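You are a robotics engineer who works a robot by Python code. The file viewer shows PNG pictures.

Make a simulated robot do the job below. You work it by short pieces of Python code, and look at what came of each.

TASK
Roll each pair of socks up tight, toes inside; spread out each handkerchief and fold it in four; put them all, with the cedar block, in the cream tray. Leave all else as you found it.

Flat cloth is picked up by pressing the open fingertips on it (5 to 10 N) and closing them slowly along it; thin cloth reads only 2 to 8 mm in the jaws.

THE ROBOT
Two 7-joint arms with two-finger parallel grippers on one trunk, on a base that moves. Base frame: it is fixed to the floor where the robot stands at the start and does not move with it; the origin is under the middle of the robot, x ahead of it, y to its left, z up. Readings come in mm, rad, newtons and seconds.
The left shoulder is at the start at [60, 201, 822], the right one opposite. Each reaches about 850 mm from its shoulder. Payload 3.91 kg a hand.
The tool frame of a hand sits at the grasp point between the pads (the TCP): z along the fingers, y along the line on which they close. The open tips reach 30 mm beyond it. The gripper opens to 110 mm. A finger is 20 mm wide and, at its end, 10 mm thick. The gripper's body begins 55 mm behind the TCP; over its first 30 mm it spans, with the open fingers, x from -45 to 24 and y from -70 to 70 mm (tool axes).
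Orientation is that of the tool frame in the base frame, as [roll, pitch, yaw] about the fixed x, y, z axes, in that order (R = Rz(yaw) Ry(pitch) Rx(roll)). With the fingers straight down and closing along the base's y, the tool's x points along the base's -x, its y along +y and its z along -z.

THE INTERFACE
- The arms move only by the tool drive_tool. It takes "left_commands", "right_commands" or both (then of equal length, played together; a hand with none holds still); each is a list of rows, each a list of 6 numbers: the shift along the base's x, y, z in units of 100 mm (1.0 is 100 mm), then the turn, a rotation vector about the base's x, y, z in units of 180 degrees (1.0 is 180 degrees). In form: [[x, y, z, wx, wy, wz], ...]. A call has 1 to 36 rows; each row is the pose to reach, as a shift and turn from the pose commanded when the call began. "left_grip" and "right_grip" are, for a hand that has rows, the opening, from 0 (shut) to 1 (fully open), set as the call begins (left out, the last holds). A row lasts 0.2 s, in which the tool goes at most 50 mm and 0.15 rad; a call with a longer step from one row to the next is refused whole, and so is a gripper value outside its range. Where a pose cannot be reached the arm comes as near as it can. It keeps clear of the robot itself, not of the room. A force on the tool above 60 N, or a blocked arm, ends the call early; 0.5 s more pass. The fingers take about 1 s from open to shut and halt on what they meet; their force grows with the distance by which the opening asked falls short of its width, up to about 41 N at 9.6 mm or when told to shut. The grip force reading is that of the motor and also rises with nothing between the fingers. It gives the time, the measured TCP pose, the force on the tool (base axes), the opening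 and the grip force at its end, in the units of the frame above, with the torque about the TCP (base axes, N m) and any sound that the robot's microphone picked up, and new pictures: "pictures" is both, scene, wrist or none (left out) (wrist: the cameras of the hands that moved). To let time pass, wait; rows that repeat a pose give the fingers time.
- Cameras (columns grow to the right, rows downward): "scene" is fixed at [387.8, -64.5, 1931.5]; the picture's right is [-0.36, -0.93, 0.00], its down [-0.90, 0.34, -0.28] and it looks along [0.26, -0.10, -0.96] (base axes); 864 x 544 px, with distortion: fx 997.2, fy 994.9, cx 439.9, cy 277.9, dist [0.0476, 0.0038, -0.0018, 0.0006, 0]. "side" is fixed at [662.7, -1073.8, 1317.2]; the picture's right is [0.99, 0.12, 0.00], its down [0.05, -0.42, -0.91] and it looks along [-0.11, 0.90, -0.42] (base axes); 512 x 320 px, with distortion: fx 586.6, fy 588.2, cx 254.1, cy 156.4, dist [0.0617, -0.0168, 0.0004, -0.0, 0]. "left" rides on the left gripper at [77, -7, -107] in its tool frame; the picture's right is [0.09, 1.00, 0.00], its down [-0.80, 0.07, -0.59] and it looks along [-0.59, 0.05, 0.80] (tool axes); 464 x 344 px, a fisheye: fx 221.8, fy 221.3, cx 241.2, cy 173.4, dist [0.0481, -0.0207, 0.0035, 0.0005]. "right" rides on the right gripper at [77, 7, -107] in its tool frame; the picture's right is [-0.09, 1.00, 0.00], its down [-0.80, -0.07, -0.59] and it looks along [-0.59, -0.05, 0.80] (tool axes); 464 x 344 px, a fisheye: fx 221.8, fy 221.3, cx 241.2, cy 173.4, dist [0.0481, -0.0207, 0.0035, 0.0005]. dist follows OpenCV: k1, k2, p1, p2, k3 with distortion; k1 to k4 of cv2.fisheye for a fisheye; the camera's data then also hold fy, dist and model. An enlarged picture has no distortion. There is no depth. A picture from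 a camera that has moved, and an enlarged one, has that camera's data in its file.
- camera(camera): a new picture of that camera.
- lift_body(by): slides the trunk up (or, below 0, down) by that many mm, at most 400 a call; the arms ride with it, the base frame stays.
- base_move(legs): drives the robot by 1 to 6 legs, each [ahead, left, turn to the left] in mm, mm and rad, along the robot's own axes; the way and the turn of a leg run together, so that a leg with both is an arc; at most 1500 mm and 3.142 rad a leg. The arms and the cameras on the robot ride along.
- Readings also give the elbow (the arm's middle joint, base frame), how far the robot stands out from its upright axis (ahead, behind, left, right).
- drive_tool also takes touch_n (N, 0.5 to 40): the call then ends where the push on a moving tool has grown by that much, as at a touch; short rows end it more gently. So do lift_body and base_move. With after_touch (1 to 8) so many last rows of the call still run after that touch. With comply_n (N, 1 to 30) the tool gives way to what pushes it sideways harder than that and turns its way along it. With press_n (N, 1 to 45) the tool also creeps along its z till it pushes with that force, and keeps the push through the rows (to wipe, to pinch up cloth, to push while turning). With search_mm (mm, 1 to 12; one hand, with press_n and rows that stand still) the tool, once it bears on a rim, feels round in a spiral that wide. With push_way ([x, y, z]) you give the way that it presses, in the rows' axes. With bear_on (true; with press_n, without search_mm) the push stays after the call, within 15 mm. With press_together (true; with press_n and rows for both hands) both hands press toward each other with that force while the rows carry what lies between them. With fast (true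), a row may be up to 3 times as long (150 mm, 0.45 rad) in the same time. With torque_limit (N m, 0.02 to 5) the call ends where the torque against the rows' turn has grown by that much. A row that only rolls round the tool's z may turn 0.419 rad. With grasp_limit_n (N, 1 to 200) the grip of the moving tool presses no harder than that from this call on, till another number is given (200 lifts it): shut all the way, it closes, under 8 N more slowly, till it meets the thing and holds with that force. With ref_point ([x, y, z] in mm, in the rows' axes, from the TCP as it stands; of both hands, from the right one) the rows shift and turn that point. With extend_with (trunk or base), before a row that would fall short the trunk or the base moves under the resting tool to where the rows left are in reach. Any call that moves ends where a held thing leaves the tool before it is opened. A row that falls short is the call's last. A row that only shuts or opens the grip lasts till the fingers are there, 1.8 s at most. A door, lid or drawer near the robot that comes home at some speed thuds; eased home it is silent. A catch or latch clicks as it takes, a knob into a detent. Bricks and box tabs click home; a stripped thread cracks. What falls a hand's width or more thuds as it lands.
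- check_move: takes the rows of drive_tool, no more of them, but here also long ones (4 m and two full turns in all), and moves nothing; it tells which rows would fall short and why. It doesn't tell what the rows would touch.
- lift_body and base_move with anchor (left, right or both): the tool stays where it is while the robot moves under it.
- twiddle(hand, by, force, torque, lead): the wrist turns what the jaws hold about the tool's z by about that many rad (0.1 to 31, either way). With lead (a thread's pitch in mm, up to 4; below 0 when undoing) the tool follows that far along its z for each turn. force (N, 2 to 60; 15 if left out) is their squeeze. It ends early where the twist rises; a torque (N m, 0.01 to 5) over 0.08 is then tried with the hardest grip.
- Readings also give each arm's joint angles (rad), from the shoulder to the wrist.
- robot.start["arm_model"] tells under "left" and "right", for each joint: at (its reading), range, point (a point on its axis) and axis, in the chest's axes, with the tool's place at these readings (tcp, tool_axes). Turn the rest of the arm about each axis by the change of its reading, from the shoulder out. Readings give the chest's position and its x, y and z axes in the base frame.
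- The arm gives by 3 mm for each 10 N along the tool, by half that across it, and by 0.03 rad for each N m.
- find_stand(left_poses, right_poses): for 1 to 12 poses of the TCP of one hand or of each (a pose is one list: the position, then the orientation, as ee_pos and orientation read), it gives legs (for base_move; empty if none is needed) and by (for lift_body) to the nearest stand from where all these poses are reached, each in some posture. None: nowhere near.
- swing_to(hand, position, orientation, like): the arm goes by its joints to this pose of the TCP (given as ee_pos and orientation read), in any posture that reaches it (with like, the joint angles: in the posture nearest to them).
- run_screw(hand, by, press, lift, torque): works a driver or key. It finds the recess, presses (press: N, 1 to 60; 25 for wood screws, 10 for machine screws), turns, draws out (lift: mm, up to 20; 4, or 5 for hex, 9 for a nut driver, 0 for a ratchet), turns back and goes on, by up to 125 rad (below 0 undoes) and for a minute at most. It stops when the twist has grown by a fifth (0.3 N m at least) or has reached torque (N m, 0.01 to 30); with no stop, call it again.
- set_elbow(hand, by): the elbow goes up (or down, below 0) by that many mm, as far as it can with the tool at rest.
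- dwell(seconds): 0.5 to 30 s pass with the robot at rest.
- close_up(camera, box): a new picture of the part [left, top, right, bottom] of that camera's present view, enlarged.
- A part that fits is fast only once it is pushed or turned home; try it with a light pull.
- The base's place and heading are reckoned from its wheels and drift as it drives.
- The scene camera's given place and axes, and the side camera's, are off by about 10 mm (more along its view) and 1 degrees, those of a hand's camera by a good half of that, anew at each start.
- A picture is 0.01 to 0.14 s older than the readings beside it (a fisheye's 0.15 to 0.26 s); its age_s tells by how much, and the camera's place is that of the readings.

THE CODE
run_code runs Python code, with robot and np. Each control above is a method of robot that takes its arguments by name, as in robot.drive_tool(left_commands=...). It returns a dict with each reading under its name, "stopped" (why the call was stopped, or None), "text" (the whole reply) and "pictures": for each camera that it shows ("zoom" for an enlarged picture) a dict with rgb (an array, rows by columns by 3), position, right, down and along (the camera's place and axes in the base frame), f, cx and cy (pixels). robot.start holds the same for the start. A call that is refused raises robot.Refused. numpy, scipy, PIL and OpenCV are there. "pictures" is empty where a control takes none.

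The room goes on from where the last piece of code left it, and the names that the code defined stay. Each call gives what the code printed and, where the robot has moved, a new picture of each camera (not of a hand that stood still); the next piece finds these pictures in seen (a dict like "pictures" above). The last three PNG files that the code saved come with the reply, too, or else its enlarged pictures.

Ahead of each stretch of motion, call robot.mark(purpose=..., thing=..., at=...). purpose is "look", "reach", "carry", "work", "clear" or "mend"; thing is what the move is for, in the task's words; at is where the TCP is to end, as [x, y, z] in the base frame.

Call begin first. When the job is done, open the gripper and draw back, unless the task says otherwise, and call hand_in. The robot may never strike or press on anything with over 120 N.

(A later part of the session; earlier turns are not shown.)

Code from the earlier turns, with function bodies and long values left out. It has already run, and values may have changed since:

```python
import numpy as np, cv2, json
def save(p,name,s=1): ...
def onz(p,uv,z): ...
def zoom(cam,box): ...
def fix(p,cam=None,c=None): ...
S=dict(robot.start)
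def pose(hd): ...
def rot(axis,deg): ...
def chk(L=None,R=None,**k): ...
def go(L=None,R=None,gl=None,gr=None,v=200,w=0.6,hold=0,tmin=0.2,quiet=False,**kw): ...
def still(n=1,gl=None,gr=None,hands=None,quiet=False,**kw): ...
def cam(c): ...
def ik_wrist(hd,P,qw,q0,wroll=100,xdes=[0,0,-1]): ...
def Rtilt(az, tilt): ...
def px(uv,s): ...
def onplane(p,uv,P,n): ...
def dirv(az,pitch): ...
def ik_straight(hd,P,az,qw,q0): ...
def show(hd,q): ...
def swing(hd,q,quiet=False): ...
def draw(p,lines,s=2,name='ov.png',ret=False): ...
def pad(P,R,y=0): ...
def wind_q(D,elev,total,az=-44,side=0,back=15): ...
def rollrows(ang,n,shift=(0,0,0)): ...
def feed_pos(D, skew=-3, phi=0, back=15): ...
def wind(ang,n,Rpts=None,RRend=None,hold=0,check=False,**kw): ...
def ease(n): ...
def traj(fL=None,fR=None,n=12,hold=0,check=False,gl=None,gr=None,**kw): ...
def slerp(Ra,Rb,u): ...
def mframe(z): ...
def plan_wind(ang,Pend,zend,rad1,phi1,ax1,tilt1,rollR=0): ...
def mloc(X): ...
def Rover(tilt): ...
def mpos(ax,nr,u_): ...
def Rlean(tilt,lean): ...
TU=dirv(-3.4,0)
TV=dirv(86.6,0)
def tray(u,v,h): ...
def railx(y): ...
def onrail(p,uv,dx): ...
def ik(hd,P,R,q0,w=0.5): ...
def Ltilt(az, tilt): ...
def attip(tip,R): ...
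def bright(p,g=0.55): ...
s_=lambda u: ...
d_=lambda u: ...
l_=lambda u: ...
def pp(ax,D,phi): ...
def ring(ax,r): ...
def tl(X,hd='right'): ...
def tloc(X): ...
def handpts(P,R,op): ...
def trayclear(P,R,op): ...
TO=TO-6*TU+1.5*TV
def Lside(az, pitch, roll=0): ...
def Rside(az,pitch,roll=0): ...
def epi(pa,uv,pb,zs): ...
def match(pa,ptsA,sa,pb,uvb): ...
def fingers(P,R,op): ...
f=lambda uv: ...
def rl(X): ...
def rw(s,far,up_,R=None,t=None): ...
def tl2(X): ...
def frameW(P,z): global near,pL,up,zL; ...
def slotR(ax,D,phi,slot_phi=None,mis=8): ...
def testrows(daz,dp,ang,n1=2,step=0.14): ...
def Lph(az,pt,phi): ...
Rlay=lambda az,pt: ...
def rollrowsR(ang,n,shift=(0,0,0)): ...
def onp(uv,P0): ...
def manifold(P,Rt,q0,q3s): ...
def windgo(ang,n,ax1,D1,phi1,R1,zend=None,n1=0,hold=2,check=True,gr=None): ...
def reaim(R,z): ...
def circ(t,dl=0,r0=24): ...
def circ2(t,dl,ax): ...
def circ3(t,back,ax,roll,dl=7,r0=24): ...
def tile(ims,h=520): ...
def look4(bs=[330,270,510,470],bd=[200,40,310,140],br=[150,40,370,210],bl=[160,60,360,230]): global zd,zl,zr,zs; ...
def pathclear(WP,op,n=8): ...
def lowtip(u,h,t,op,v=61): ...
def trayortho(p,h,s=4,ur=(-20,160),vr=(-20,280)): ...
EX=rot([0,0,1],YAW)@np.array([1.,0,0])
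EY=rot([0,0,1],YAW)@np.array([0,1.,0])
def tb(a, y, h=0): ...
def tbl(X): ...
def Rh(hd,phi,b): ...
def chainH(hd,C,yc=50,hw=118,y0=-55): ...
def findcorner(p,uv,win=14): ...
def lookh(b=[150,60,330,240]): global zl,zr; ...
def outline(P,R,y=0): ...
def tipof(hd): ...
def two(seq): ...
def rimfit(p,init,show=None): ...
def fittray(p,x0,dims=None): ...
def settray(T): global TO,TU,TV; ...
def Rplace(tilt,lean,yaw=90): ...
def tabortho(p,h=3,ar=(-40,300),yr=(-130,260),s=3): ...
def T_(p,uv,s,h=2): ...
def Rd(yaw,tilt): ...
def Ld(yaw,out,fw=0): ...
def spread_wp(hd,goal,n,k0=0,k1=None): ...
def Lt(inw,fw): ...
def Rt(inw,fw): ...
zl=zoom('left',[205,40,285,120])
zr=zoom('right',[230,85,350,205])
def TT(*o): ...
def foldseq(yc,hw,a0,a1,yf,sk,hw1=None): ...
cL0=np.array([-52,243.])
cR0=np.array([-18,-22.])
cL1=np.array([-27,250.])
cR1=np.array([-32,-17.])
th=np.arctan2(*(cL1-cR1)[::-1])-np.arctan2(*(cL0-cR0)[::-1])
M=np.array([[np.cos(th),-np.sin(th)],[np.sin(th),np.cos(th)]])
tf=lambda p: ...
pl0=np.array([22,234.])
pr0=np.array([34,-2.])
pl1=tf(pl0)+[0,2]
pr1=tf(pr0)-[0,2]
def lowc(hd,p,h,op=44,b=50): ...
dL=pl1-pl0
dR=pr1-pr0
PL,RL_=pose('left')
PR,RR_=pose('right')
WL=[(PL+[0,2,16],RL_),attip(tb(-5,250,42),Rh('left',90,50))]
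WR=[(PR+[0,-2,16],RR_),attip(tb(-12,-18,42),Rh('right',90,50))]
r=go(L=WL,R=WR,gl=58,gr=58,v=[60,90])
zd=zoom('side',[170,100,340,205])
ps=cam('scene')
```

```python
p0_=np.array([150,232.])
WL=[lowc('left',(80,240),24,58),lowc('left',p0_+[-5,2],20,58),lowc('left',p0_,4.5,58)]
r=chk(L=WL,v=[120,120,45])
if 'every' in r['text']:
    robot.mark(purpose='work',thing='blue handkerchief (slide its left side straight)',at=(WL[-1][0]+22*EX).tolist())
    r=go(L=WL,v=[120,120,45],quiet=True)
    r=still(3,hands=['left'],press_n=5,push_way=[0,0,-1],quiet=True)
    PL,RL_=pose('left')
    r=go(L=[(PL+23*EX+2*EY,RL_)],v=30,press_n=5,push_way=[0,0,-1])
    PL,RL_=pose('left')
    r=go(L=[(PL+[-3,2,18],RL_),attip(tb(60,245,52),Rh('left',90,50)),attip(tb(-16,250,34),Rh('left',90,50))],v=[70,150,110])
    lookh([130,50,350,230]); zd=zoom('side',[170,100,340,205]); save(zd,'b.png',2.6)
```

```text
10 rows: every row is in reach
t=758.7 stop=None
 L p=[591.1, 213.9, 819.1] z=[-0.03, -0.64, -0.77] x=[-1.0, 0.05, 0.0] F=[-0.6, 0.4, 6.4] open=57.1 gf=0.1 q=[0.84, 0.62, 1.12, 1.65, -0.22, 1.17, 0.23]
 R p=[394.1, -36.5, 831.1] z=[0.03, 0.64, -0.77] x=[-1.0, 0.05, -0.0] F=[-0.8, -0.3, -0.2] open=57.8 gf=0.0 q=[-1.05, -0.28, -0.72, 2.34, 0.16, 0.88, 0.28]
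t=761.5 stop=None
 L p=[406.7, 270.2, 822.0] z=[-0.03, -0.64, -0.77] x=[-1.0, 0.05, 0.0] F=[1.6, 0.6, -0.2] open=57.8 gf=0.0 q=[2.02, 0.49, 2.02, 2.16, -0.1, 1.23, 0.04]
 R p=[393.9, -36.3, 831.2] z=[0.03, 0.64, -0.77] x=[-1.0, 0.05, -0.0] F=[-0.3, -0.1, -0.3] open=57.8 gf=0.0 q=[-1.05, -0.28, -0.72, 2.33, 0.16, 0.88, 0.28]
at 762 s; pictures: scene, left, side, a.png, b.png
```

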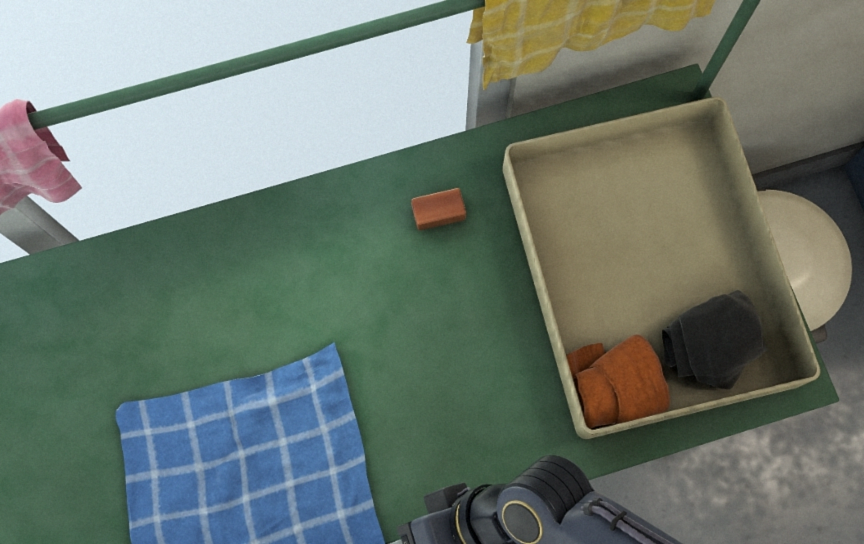

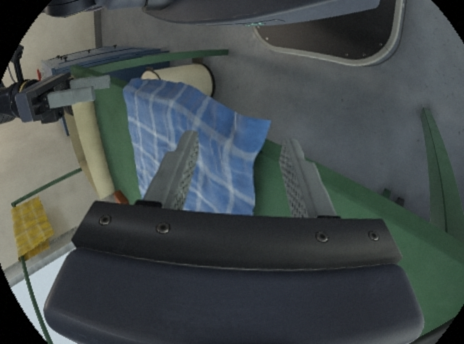

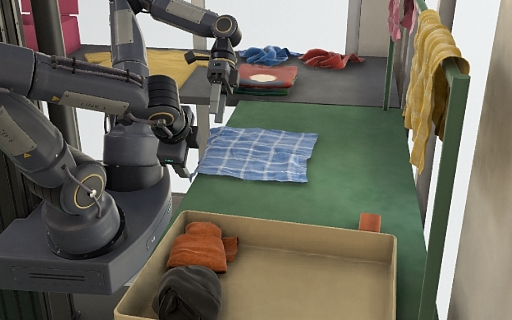

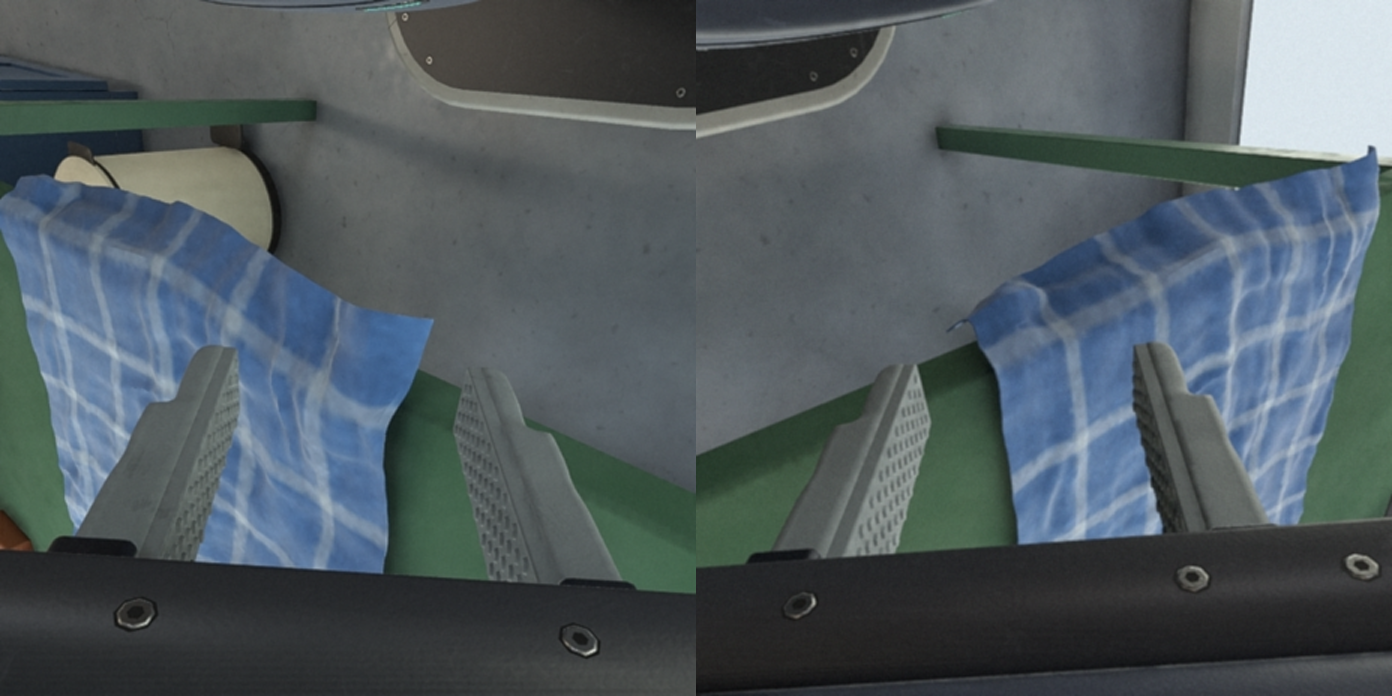

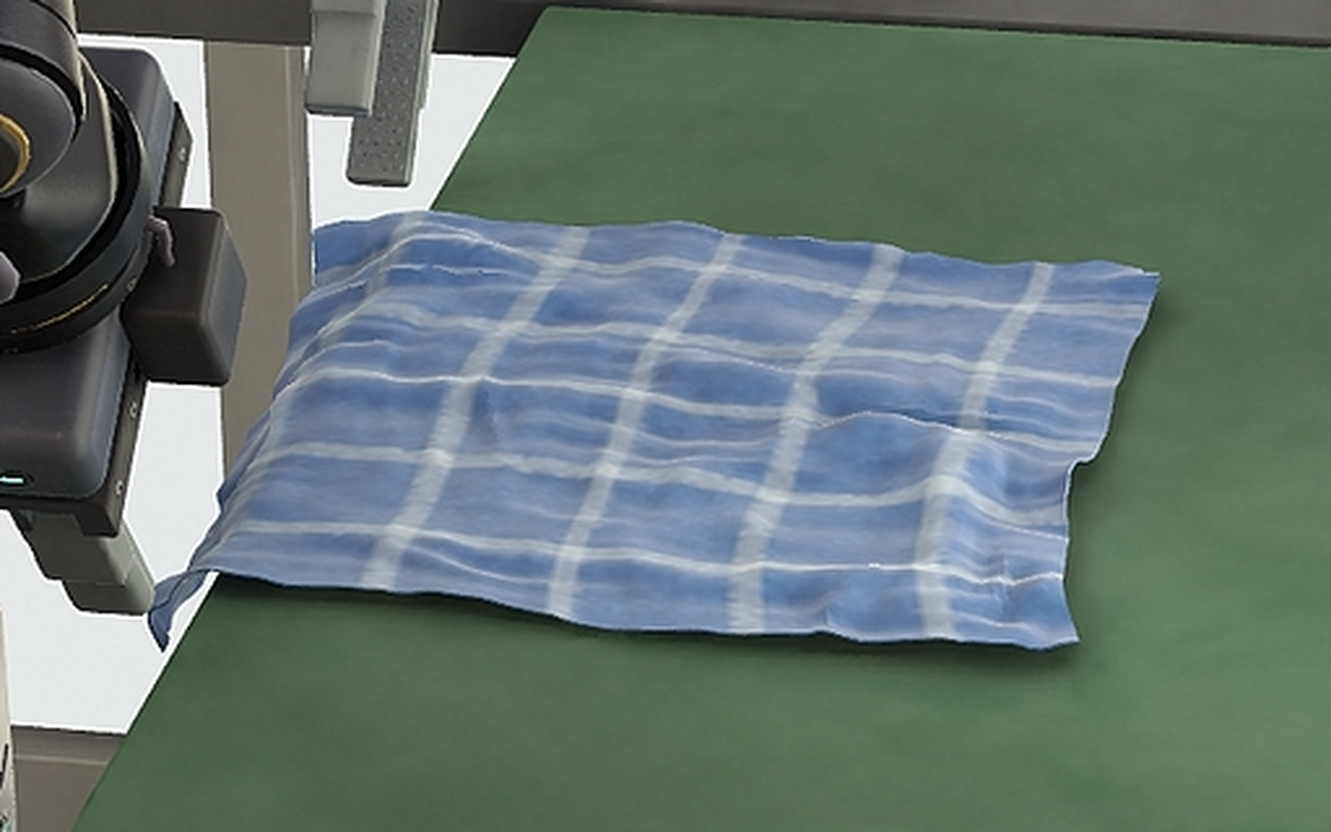

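```python
ps=cam('scene'); print([tbl(onz(fix(ps),uv,769)) for uv in [(116,404),(335,343)]])
print('R tip',TT((zr,(947-696,329),1.5),(zd,(163,650),2.6)))
print('L tip',TT((zl,(433,319),1.5),(zr,(1371-696,146),1.5),(zd,(313,228),2.6)))
print([tbl(onplane(fix(zl),px(uv,1.5),tb(0,258),EY)).tolist() for uv in [(433,319),(415,370),(392,415),(384,450)]])
print([tbl(onplane(fix(zr),px((u-696,v),1.5),tb(0,-8),EY)).tolist() for u,v in [(947,329),(970,322),(985,355),(997,385),(1000,450)]])
zd2=zoom('side',[180,150,225,185]); zr2=zoom('right',[225,120,285,175]); save(zd2,'a.png',2); save(zr2,'b.png',1.6)
```

```text
[array([244., 243.,   2.]), array([238., -17.,   2.])]
R tip (array([-11., -11., -15.]), [0.9, 0.9])
L tip (array([-29., 252.,   0.]), [2.3, 2.1, 3.8])
[[-31.0, 258.0, 9.0], [-18.0, 258.0, 13.0], [-7.0, 258.0, 21.0], [5.0, 258.0, 23.0]]
[[-8.0, -8.0, -19.0], [-16.0, -8.0, -3.0], [-5.0, -8.0, 3.0], [4.0, -8.0, 8.0], [34.0, -8.0, 3.0]]
at 762 s; pictures: a.png, b.png
```

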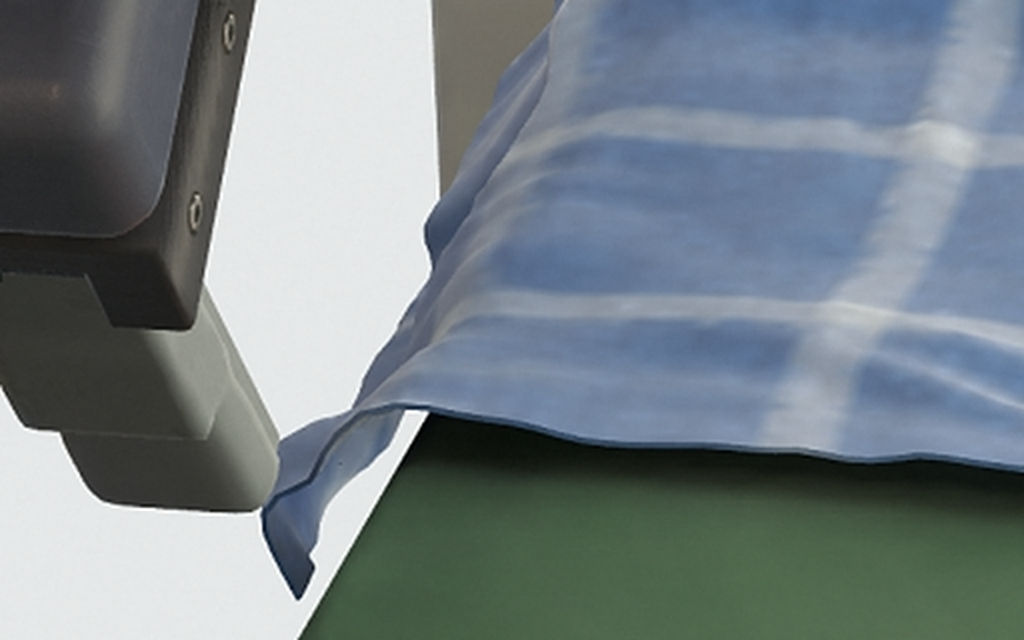

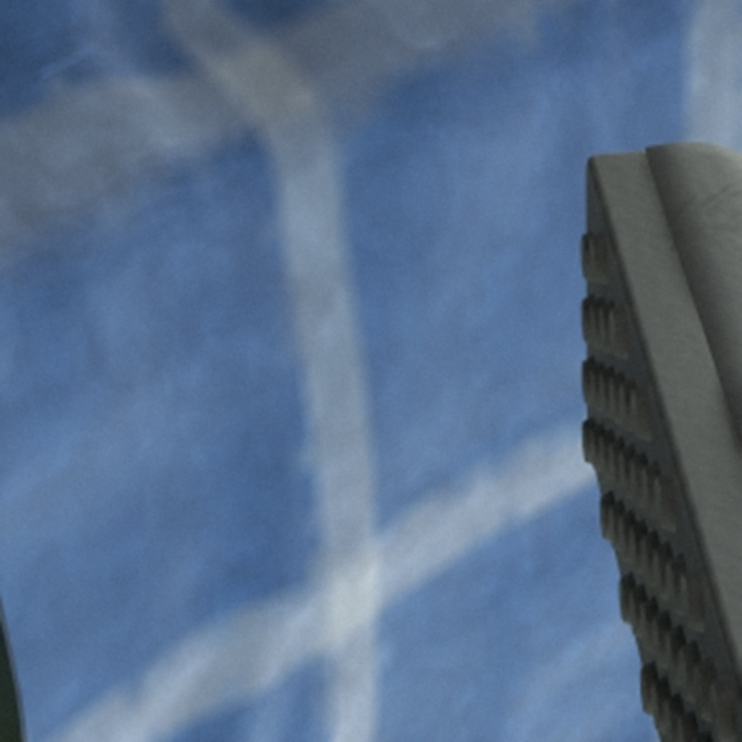

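```python
def hp(hd,a,y,h,ph=90,b=50): return attip(tb(a,y,h),Rh(hd,ph,b))
WL=[hp('left',-17,240,10),hp('left',-17,228,-2)]; WR=[hp('right',-15,2,2),hp('right',-14,17,-9)]
WL2=[hp('left',-17,231,5,90,48)]; WR2=[hp('right',-17,13,4,90,48)]
r=chk(L=WL+WL2,R=WR+WR2,v=40)
if 'every' in r['text']:
    robot.mark(purpose='reach',thing='blue handkerchief (its two near corners)',at=WL2[0][0].tolist())
    r=go(L=WL,R=WR,v=[60,35])
    lookh([170,90,310,220]); a_=tile([zl['rgb'],zr['rgb']],696)
    r=go(L=WL2,R=WR2,gl=0,gr=0,v=25,hold=2)
    lookh([170,90,310,220]); save(a_,'c.png'); zd=zoom('side',[170,100,340,205]); save(zd,'b.png',2.6)
```

```text
11 rows: every row is in reach
t=763.3 stop=None
 L p=[404.2, 248.1, 787.8] z=[-0.03, -0.64, -0.77] x=[-1.0, 0.05, 0.0] F=[1.4, 0.8, -0.2] open=57.8 gf=0.1 q=[1.92, 0.46, 1.89, 2.26, -0.1, 1.07, 0.02]
 R p=[393.5, -2.1, 780.6] z=[0.03, 0.64, -0.76] x=[-1.0, 0.05, 0.0] F=[-0.7, -0.6, -0.1] open=57.8 gf=0.0 q=[-1.15, -0.04, -0.88, 2.44, 0.5, 0.66, -0.06]
t=764.6 stop=None
 L p=[403.5, 251.0, 794.2] z=[-0.03, -0.67, -0.74] x=[-1.0, 0.05, -0.0] F=[1.2, 0.5, -0.2] open=2.0 gf=41.0 q=[1.93, 0.49, 1.9, 2.25, -0.09, 1.1, 0.0]
 R p=[391.0, -6.0, 793.3] z=[0.03, 0.67, -0.74] x=[-1.0, 0.05, -0.0] F=[-0.8, 0.2, -0.5] open=1.7 gf=41.3 q=[-1.14, -0.12, -0.85, 2.44, 0.43, 0.68, 0.0]
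at 765 s; pictures: scene, right, left, side, a.png, c.png, b.png
```

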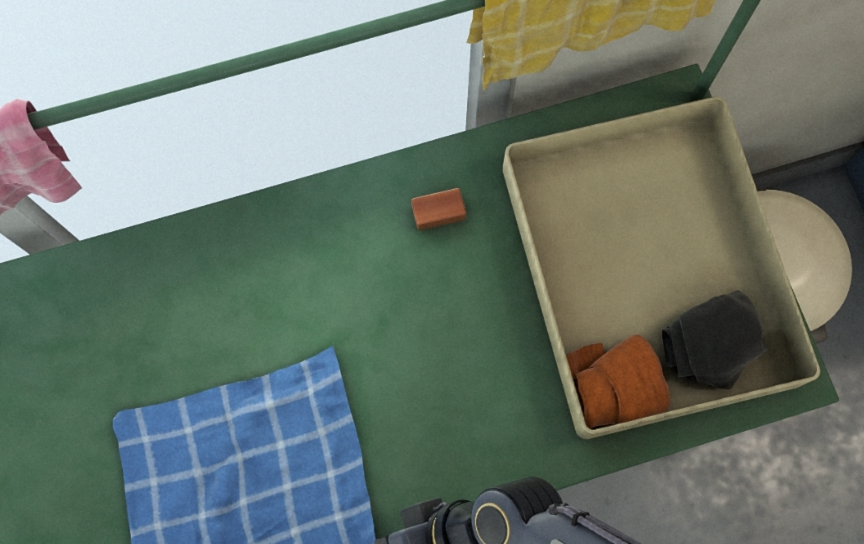

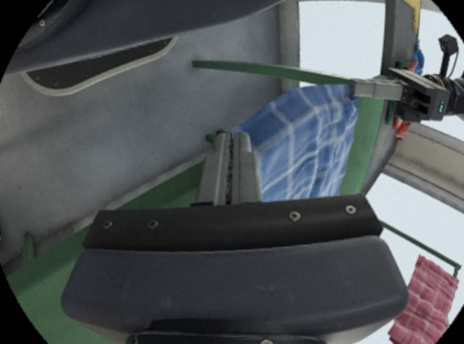

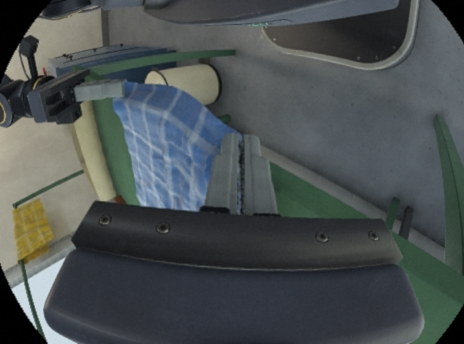

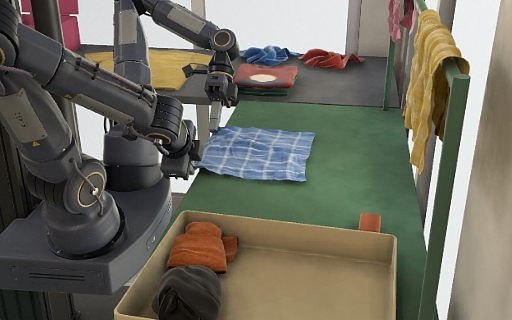

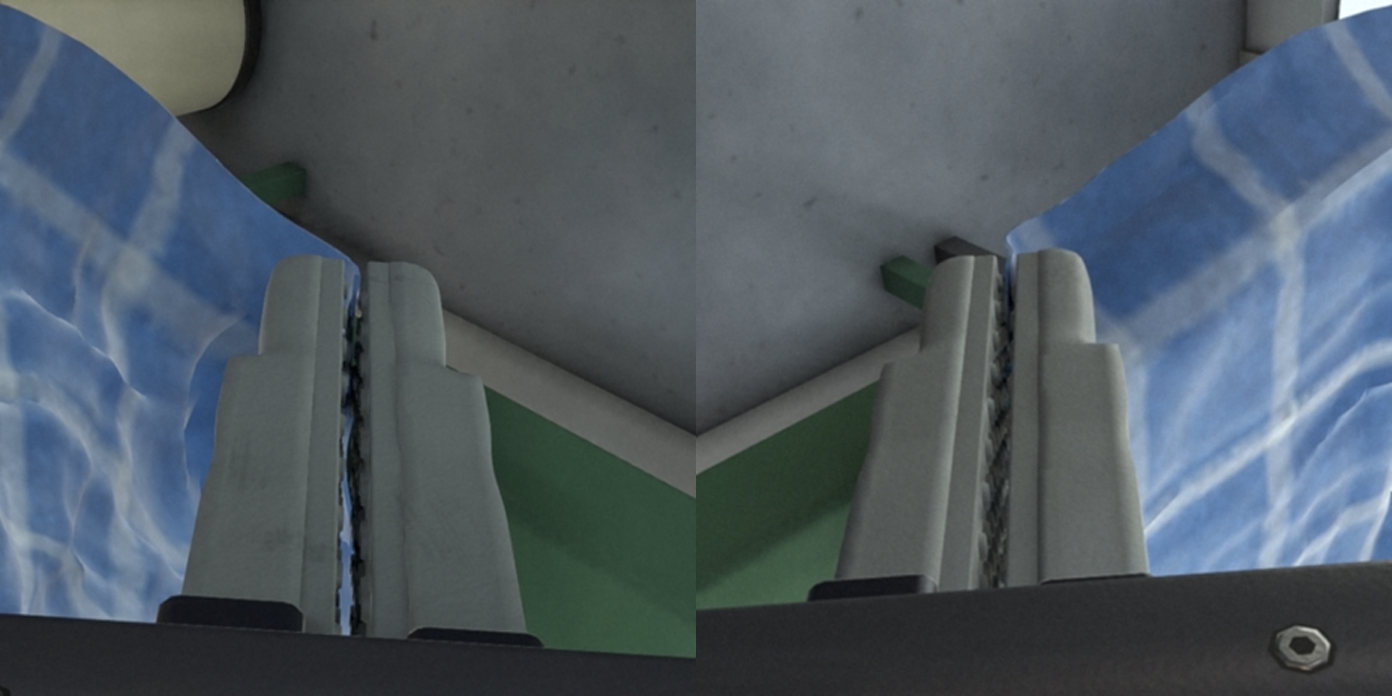

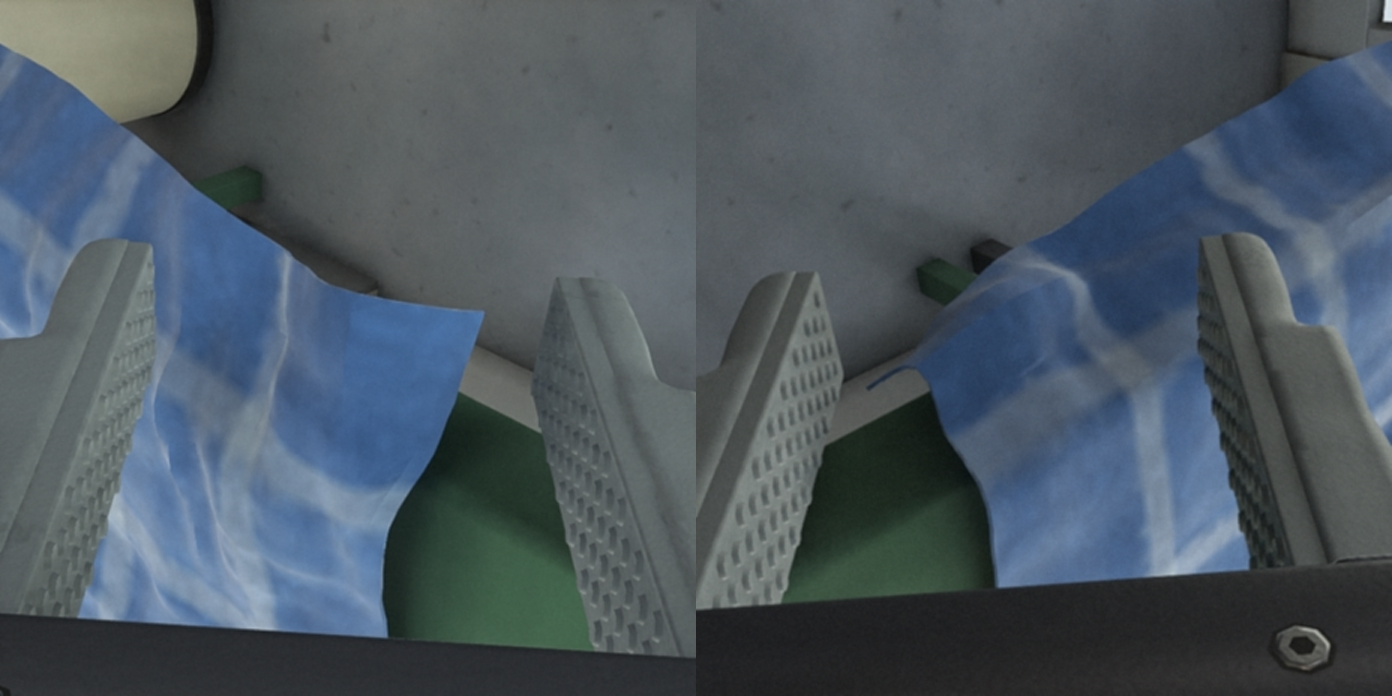

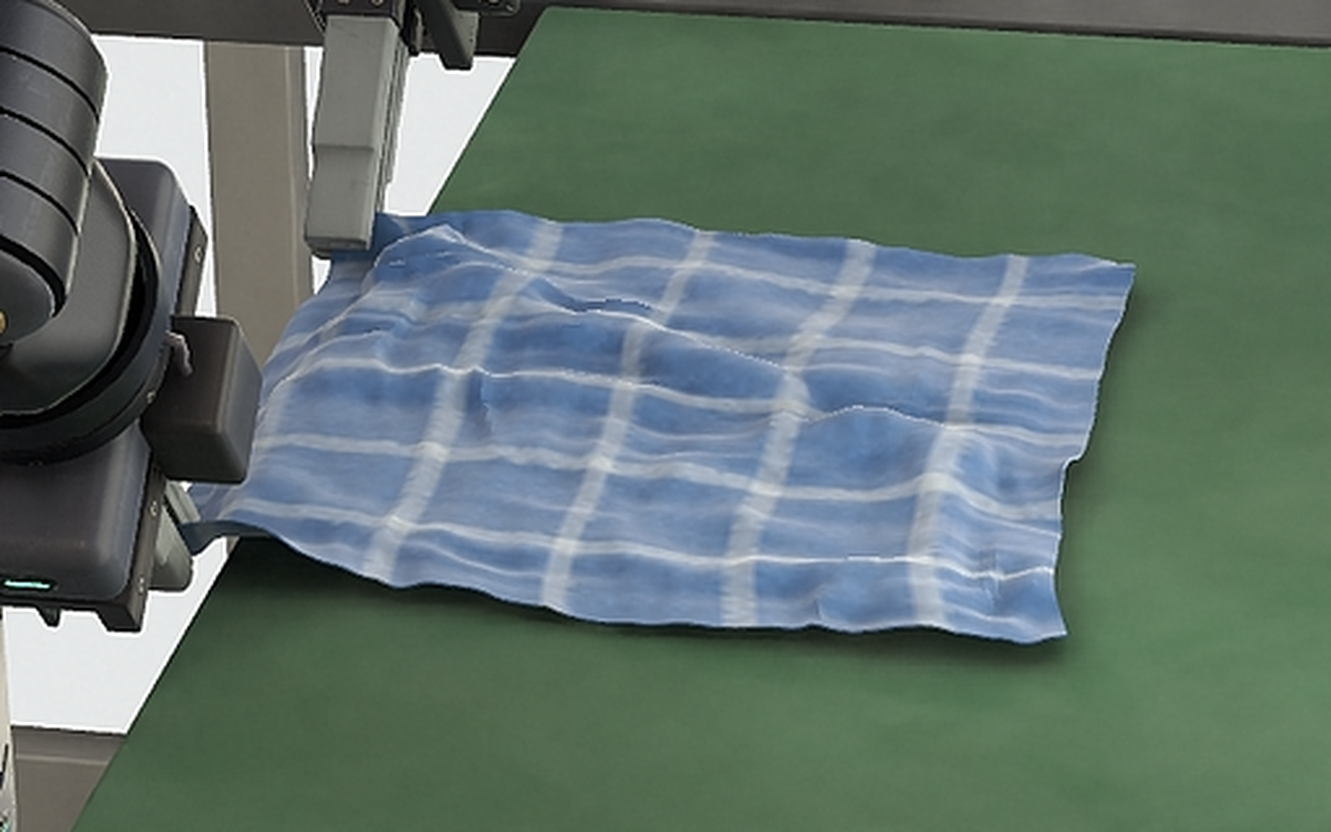

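```python
def two(seq):
    out=dict(L=[],R=[])
    for row in seq:
        a,y,hw,h,ph,b=row[:6]; sk=row[6] if len(row)>6 else 0; dp=row[7] if len(row)>7 else 0
        out['L'].append(attip(tb(a+sk,y+hw,h),rot(EX,dp)@Rh('left',ph,b))); out['R'].append(attip(tb(a-sk,y-hw,h),rot(EX,-dp)@Rh('right',ph,b)))
    return out
print(two([(0,0,100,0,180,0,0,15)])['L'][0][1][:,2],two([(0,0,100,0,180,0,0,15)])['R'][0][1][:,2])
def foldseq(yc,hw,a0,a1,yf,sk):
    return [(a0+16,yc,hw,34,108,42,0,0),(a0+(a1-a0)*.26,yc+(yf-yc)*.2,hw,78,148,24,sk*.2,8),(a0+(a1-a0)*.5,(yc+yf)/2,hw,98,188,0,sk*.5,16),(a0+(a1-a0)*.74,yc+(yf-yc)*.8,hw,76,222,-22,sk*.8,8),(a1-20,yf,hw,40,243,-38,sk,0),(a1,yf,hw,20,252,-45,sk,0)]
def wristclear(P,R):
    X=np.array([P-d*R[:,2] for d in (120,160,200)])-TO; u=X@TU; v=-X@TV; h=X[:,2]
    return round(float(np.sqrt(np.maximum(0,np.maximum(-7-u,u-352))**2+np.maximum(0,np.maximum(-7-v,v-272))**2+np.maximum(0,h-55)**2).min()-58))
ps=cam('scene'); FL=tbl(onz(fix(ps),(113,413),769)); FR=tbl(onz(fix(ps),(333,347),769)); print(FL,FR)
af=(FL[0]+FR[0])/2; sk=(FL[0]-FR[0])/2; yf=(FL[1]+FR[1])/2+2; a1=af-8
seq=foldseq(122,108,-17,a1,yf,sk); W=two(seq)
print([wristclear(*w) for w in W['R']],[tbl(handpts(P,R,2))[:,2].min() for P,R in W['R']])
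r=chk(**W,v=110,w=0.7)
if 'every' in r['text']:
    robot.mark(purpose='work',thing='blue handkerchief (first fold)',at=W['L'][-1][0].tolist())
    r=go(**W,v=110,w=0.7,hold=1)
    print(S['left_elbow'],S['right_elbow'])
    lookh([130,50,350,220]); zs=zoom('scene',[70,290,430,520]); save(zs,'c.png',1.5)
```

```text
[-0.04886903 -0.96468882 -0.25881905] [ 0.04886903  0.96468882 -0.25881905]
[235. 249.   2.] [234. -13.   2.]
[93, 59, 53, 61, 78, 98] [np.float64(23.0), np.float64(40.0), np.float64(61.0), np.float64(36.0), np.float64(17.0), np.float64(10.0)]
26 rows: every row is in reach
t=770.5 stop=None
 L p=[640.9, 238.6, 806.9] z=[0.18, -0.72, -0.67] x=[0.95, -0.05, 0.31] F=[1.1, 0.7, -0.4] open=2.0 gf=41.7 q=[0.57, 0.47, 0.52, 1.63, 0.31, 0.97, 2.64]
 R p=[626.5, -20.2, 807.2] z=[0.26, 0.7, -0.67] x=[0.95, -0.05, 0.31] F=[-0.8, -0.6, -1.1] open=1.7 gf=41.5 q=[-0.93, 0.77, -1.26, 1.83, 1.35, 1.26, 2.22]
[323.0, 437.0, 1077.0] [335.0, -51.0, 1114.0]
at 771 s; pictures: scene, right, left, side, a.png, c.png
```

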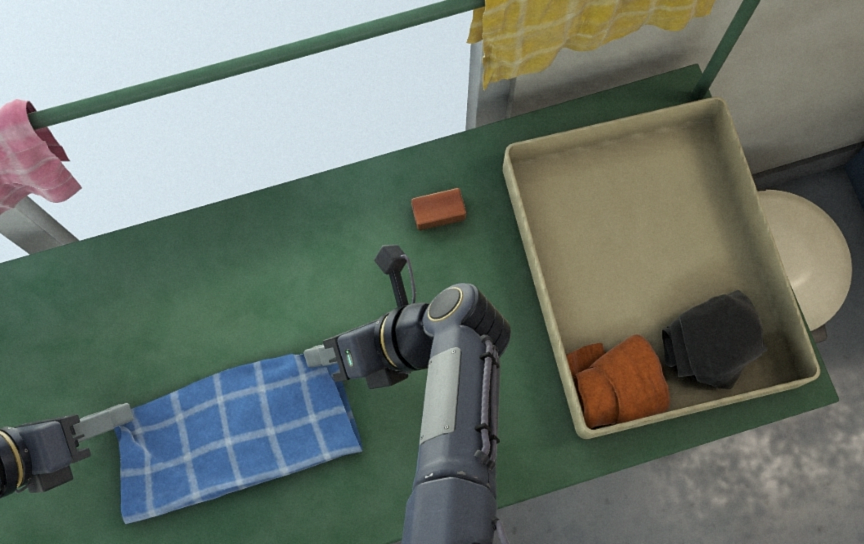

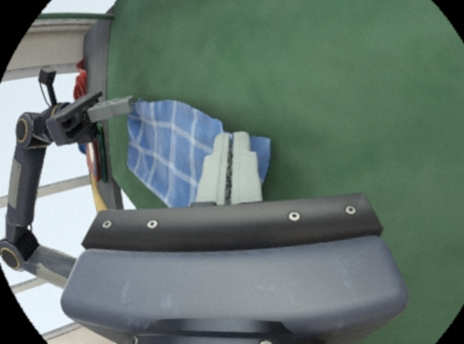

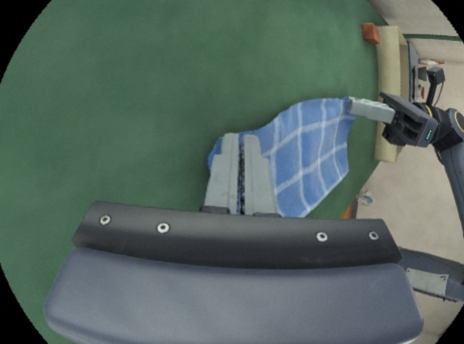

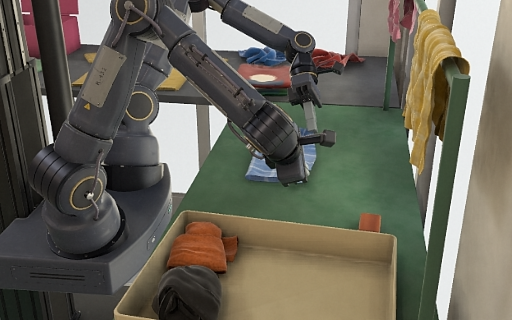

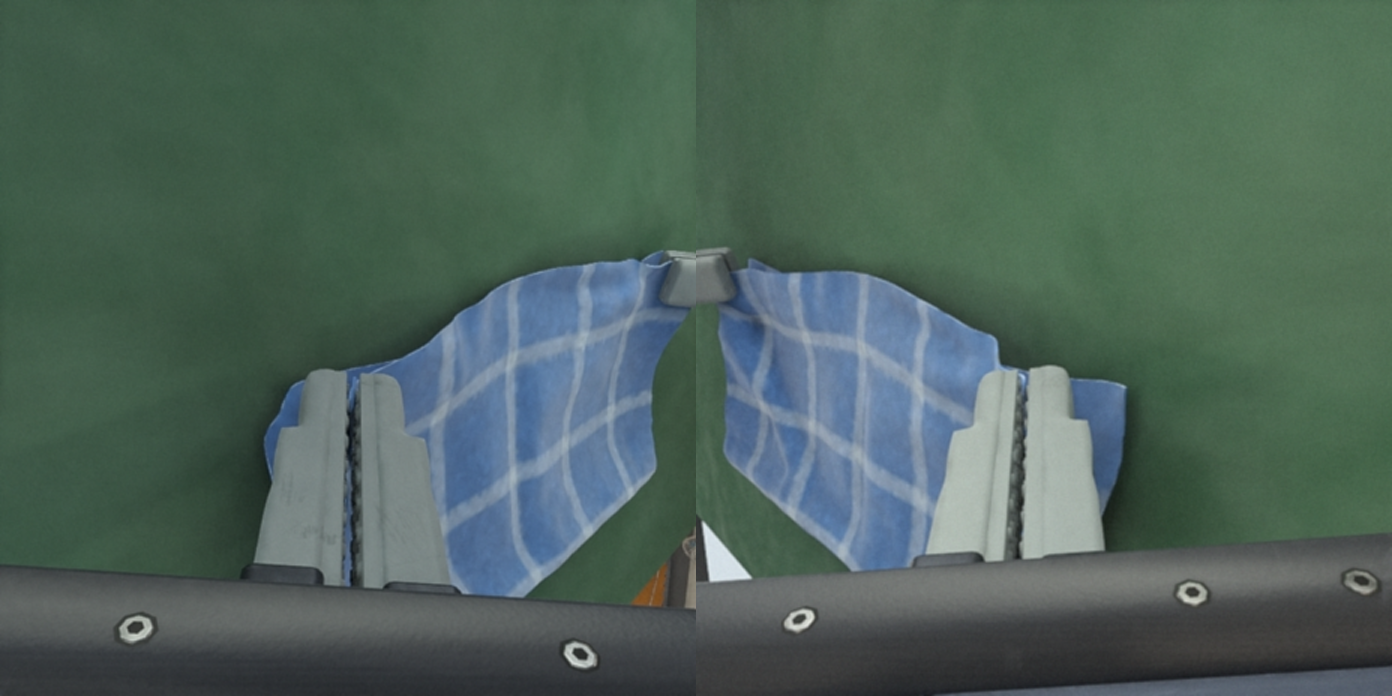

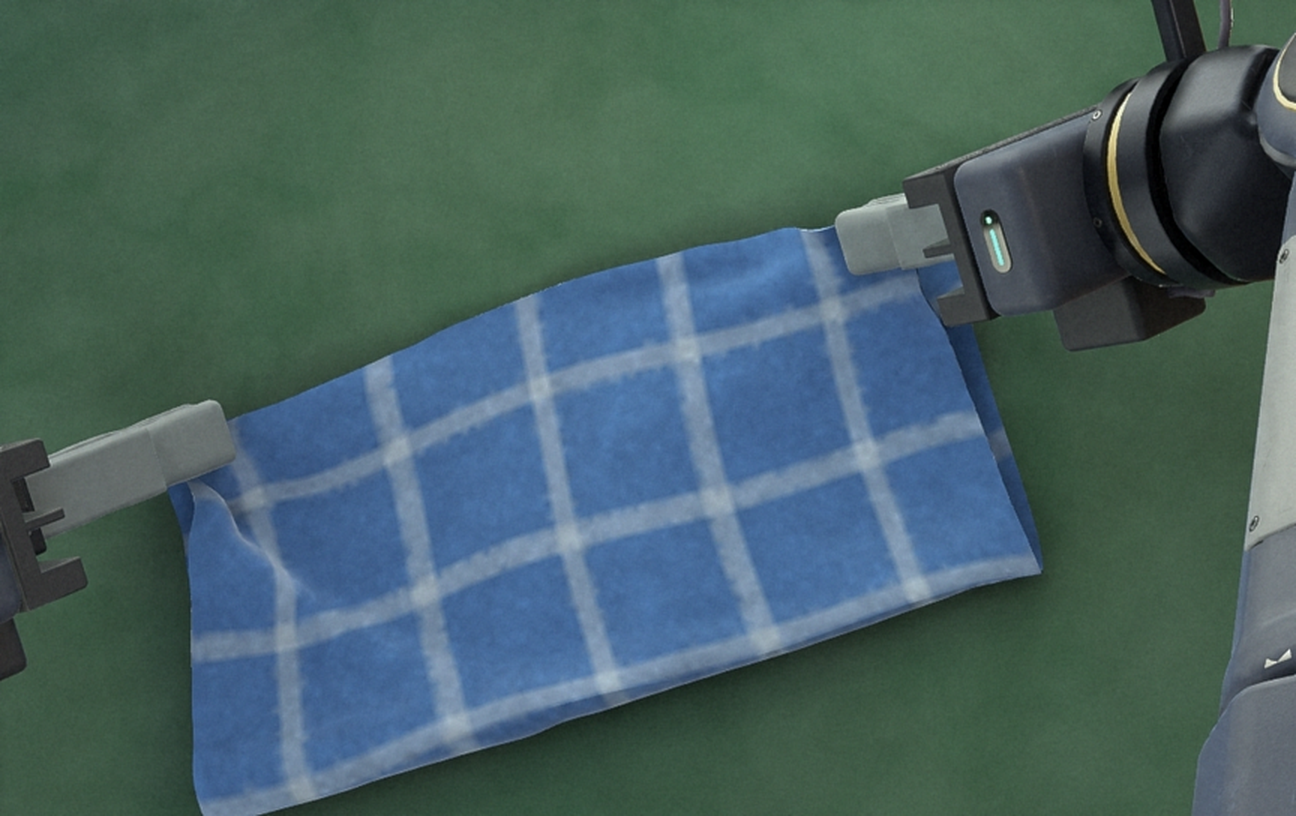

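```python
Wa=two([(a1-5,yf-1,108,20,252,-45,sk)])
Wb=two([(a1-5,yf-1,142,22,252,-45,sk),(a1-10,yf,167,52,240,-47,sk)])
r=chk(L=Wa['L']+Wb['L'],R=Wa['R']+Wb['R'],v=50)
if 'every' in r['text']:
    r=go(**Wa,v=30,quiet=True)
    robot.mark(purpose='clear',thing='blue handkerchief (let go after the first fold)',at=Wb['L'][-1][0].tolist())
    r=still(2,gl=13,gr=13,quiet=True)
    r=go(**Wb,v=[50,90])
    lookh([130,50,350,220]); zs=zoom('scene',[70,290,430,540]); save(tabortho(zs,5,(70,290),(-50,300),3.6),'c.png')
```

```text
10 rows: every row is in reach
t=774.9 stop=None
 L p=[629.5, 296.8, 837.7] z=[0.33, -0.7, -0.63] x=[0.87, -0.04, 0.5] F=[1.1, 0.8, -0.4] open=12.9 gf=0.1 q=[0.78, 0.35, 0.58, 1.67, 0.42, 0.98, 2.37]
 R p=[609.7, -77.6, 838.2] z=[0.39, 0.66, -0.64] x=[0.87, -0.04, 0.49] F=[-0.5, -0.7, -0.9] open=12.5 gf=0.1 q=[-1.0, 0.61, -1.42, 1.93, 1.3, 1.2, 2.0]
at 775 s; pictures: scene, right, left, side, a.png, c.png
```

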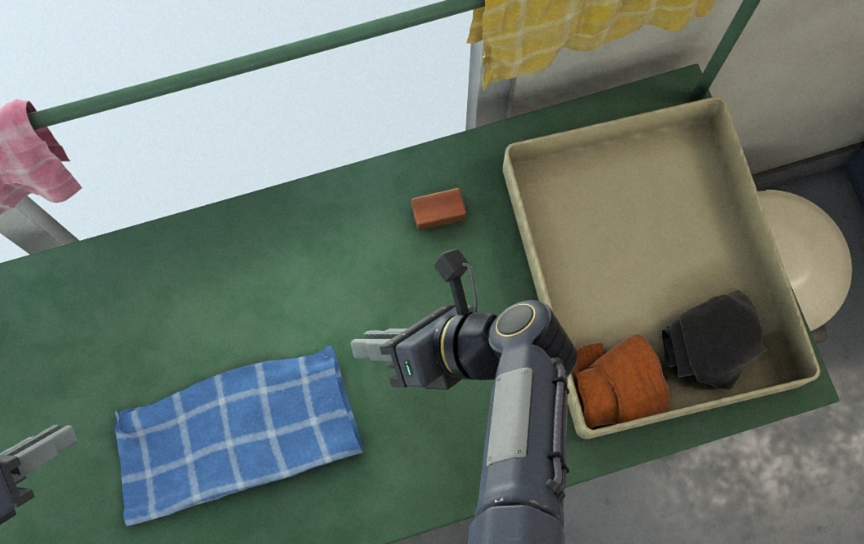

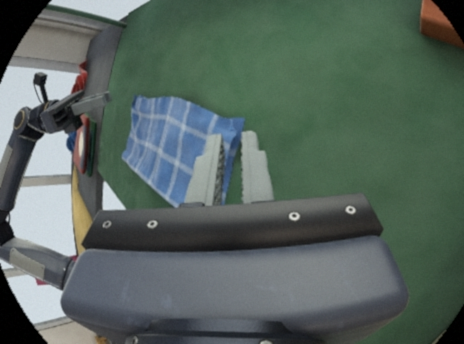

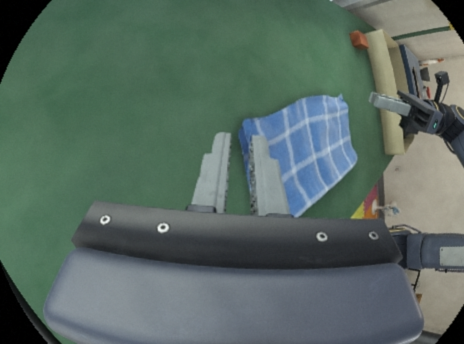

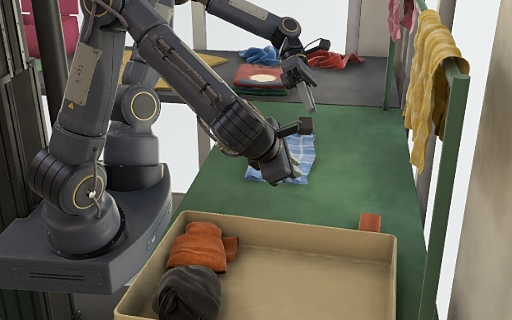

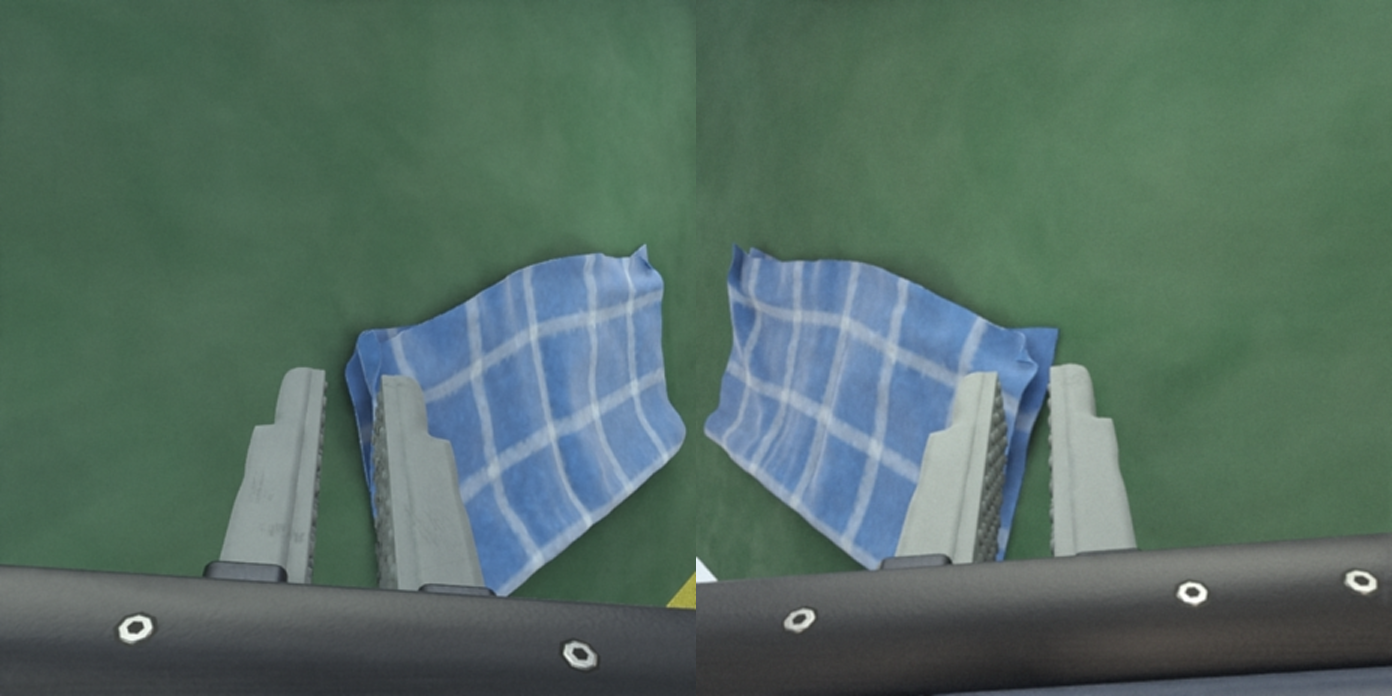

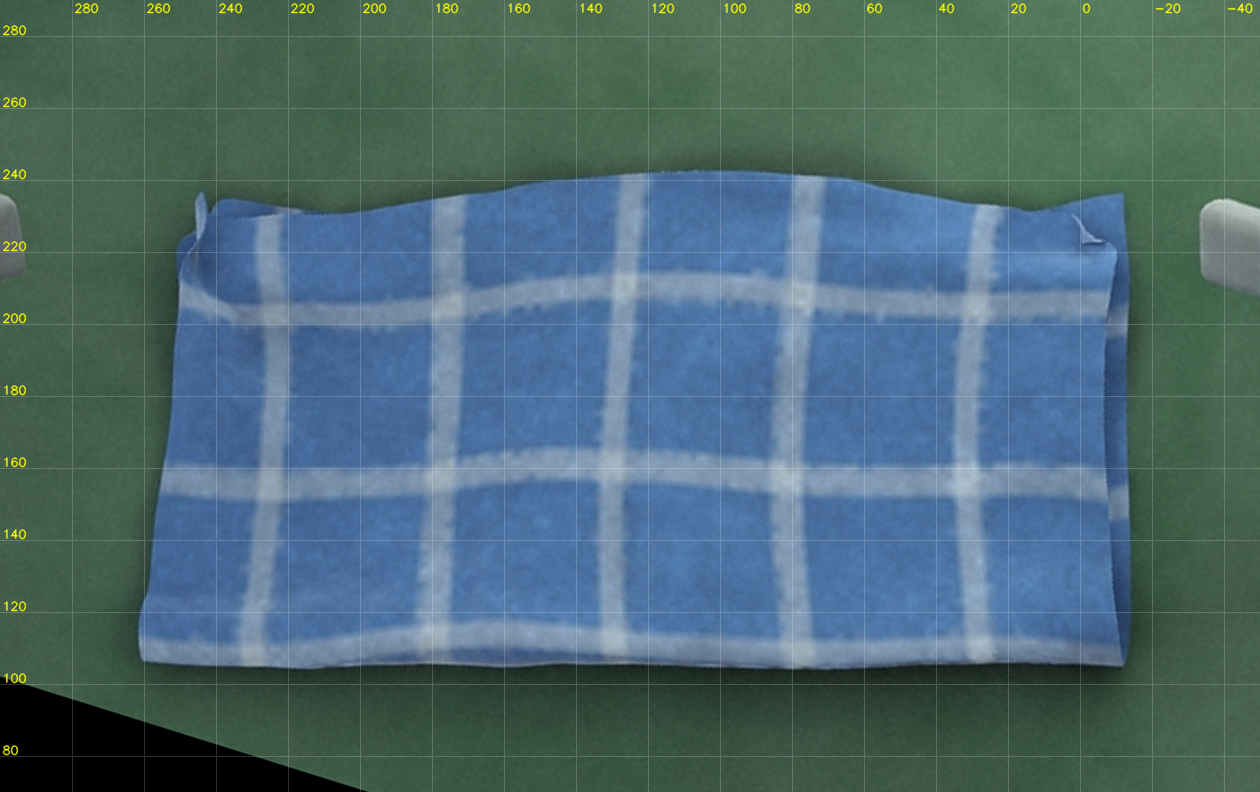

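```python
Rp=Rd(0,0); Pp=tb(167,123,36); P0,R0=pose('right')
WP=[(tb(190,-40,105),rot(EX,22)@Rd(-120,8)),(tb(178,50,105),rot(EX,6)@Rd(-55,0)),(tb(168,118,70),Rp),(Pp,Rp)]
print([tbl(handpts(P,R,84))[:,2].min() for P,R in WP],[round(np.linalg.norm(handpts(*pose('left'),13)[:,None]-handpts(P,R,84)[None],axis=2).min()) for P,R in WP])
vv=[140,140,120,55]
r=chk(R=WP,v=vv,w=0.7)
if 'every' in r['text']:
    robot.mark(purpose='reach',thing='blue handkerchief (middle of the folded strip)',at=Pp.tolist())
    r=go(R=WP,gr=84,v=vv,w=0.7,quiet=True)
    r=still(3,hands=['right'],press_n=8)
    r=still(6,gr=0,press_n=8); print(S['right_elbow'])
    lookh([130,50,350,220]); zd=zoom('side',[215,115,345,200]); save(zd,'b.png',2.6)
```

```text
[np.float64(70.0), np.float64(71.0), np.float64(40.0), np.float64(6.0)] [275, 172, 103, 86]
35 rows: every row is in reach
t=783.2 stop=None
 L p=[628.7, 297.0, 837.7] z=[0.33, -0.7, -0.63] x=[0.87, -0.04, 0.5] F=[1.4, 0.7, -0.3] open=12.9 gf=0.2 q=[0.78, 0.34, 0.58, 1.67, 0.42, 0.98, 2.37]
 R p=[580.7, 114.9, 801.6] z=[-0.0, 0.0, -1.0] x=[-1.0, 0.05, 0.0] F=[-0.2, -1.1, 8.5] open=83.8 gf=0.1 q=[-1.17, 0.92, -0.88, 1.38, 0.37, 1.27, 0.38]
t=787.2 stop=None
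 L p=[628.7, 297.0, 838.0] z=[0.33, -0.7, -0.63] x=[0.87, -0.04, 0.5] F=[1.5, 0.6, -0.3] open=12.9 gf=0.1 q=[0.78, 0.34, 0.58, 1.67, 0.42, 0.98, 2.37]
 R p=[580.7, 114.3, 801.7] z=[0.0, -0.0, -1.0] x=[-1.0, 0.05, -0.0] F=[-0.2, -1.9, 8.3] open=7.3 gf=24.7 q=[-1.17, 0.92, -0.88, 1.39, 0.36, 1.27, 0.38]
[298.0, 15.0, 1100.0]
at 787 s; pictures: scene, right, side, a.png, b.png
```

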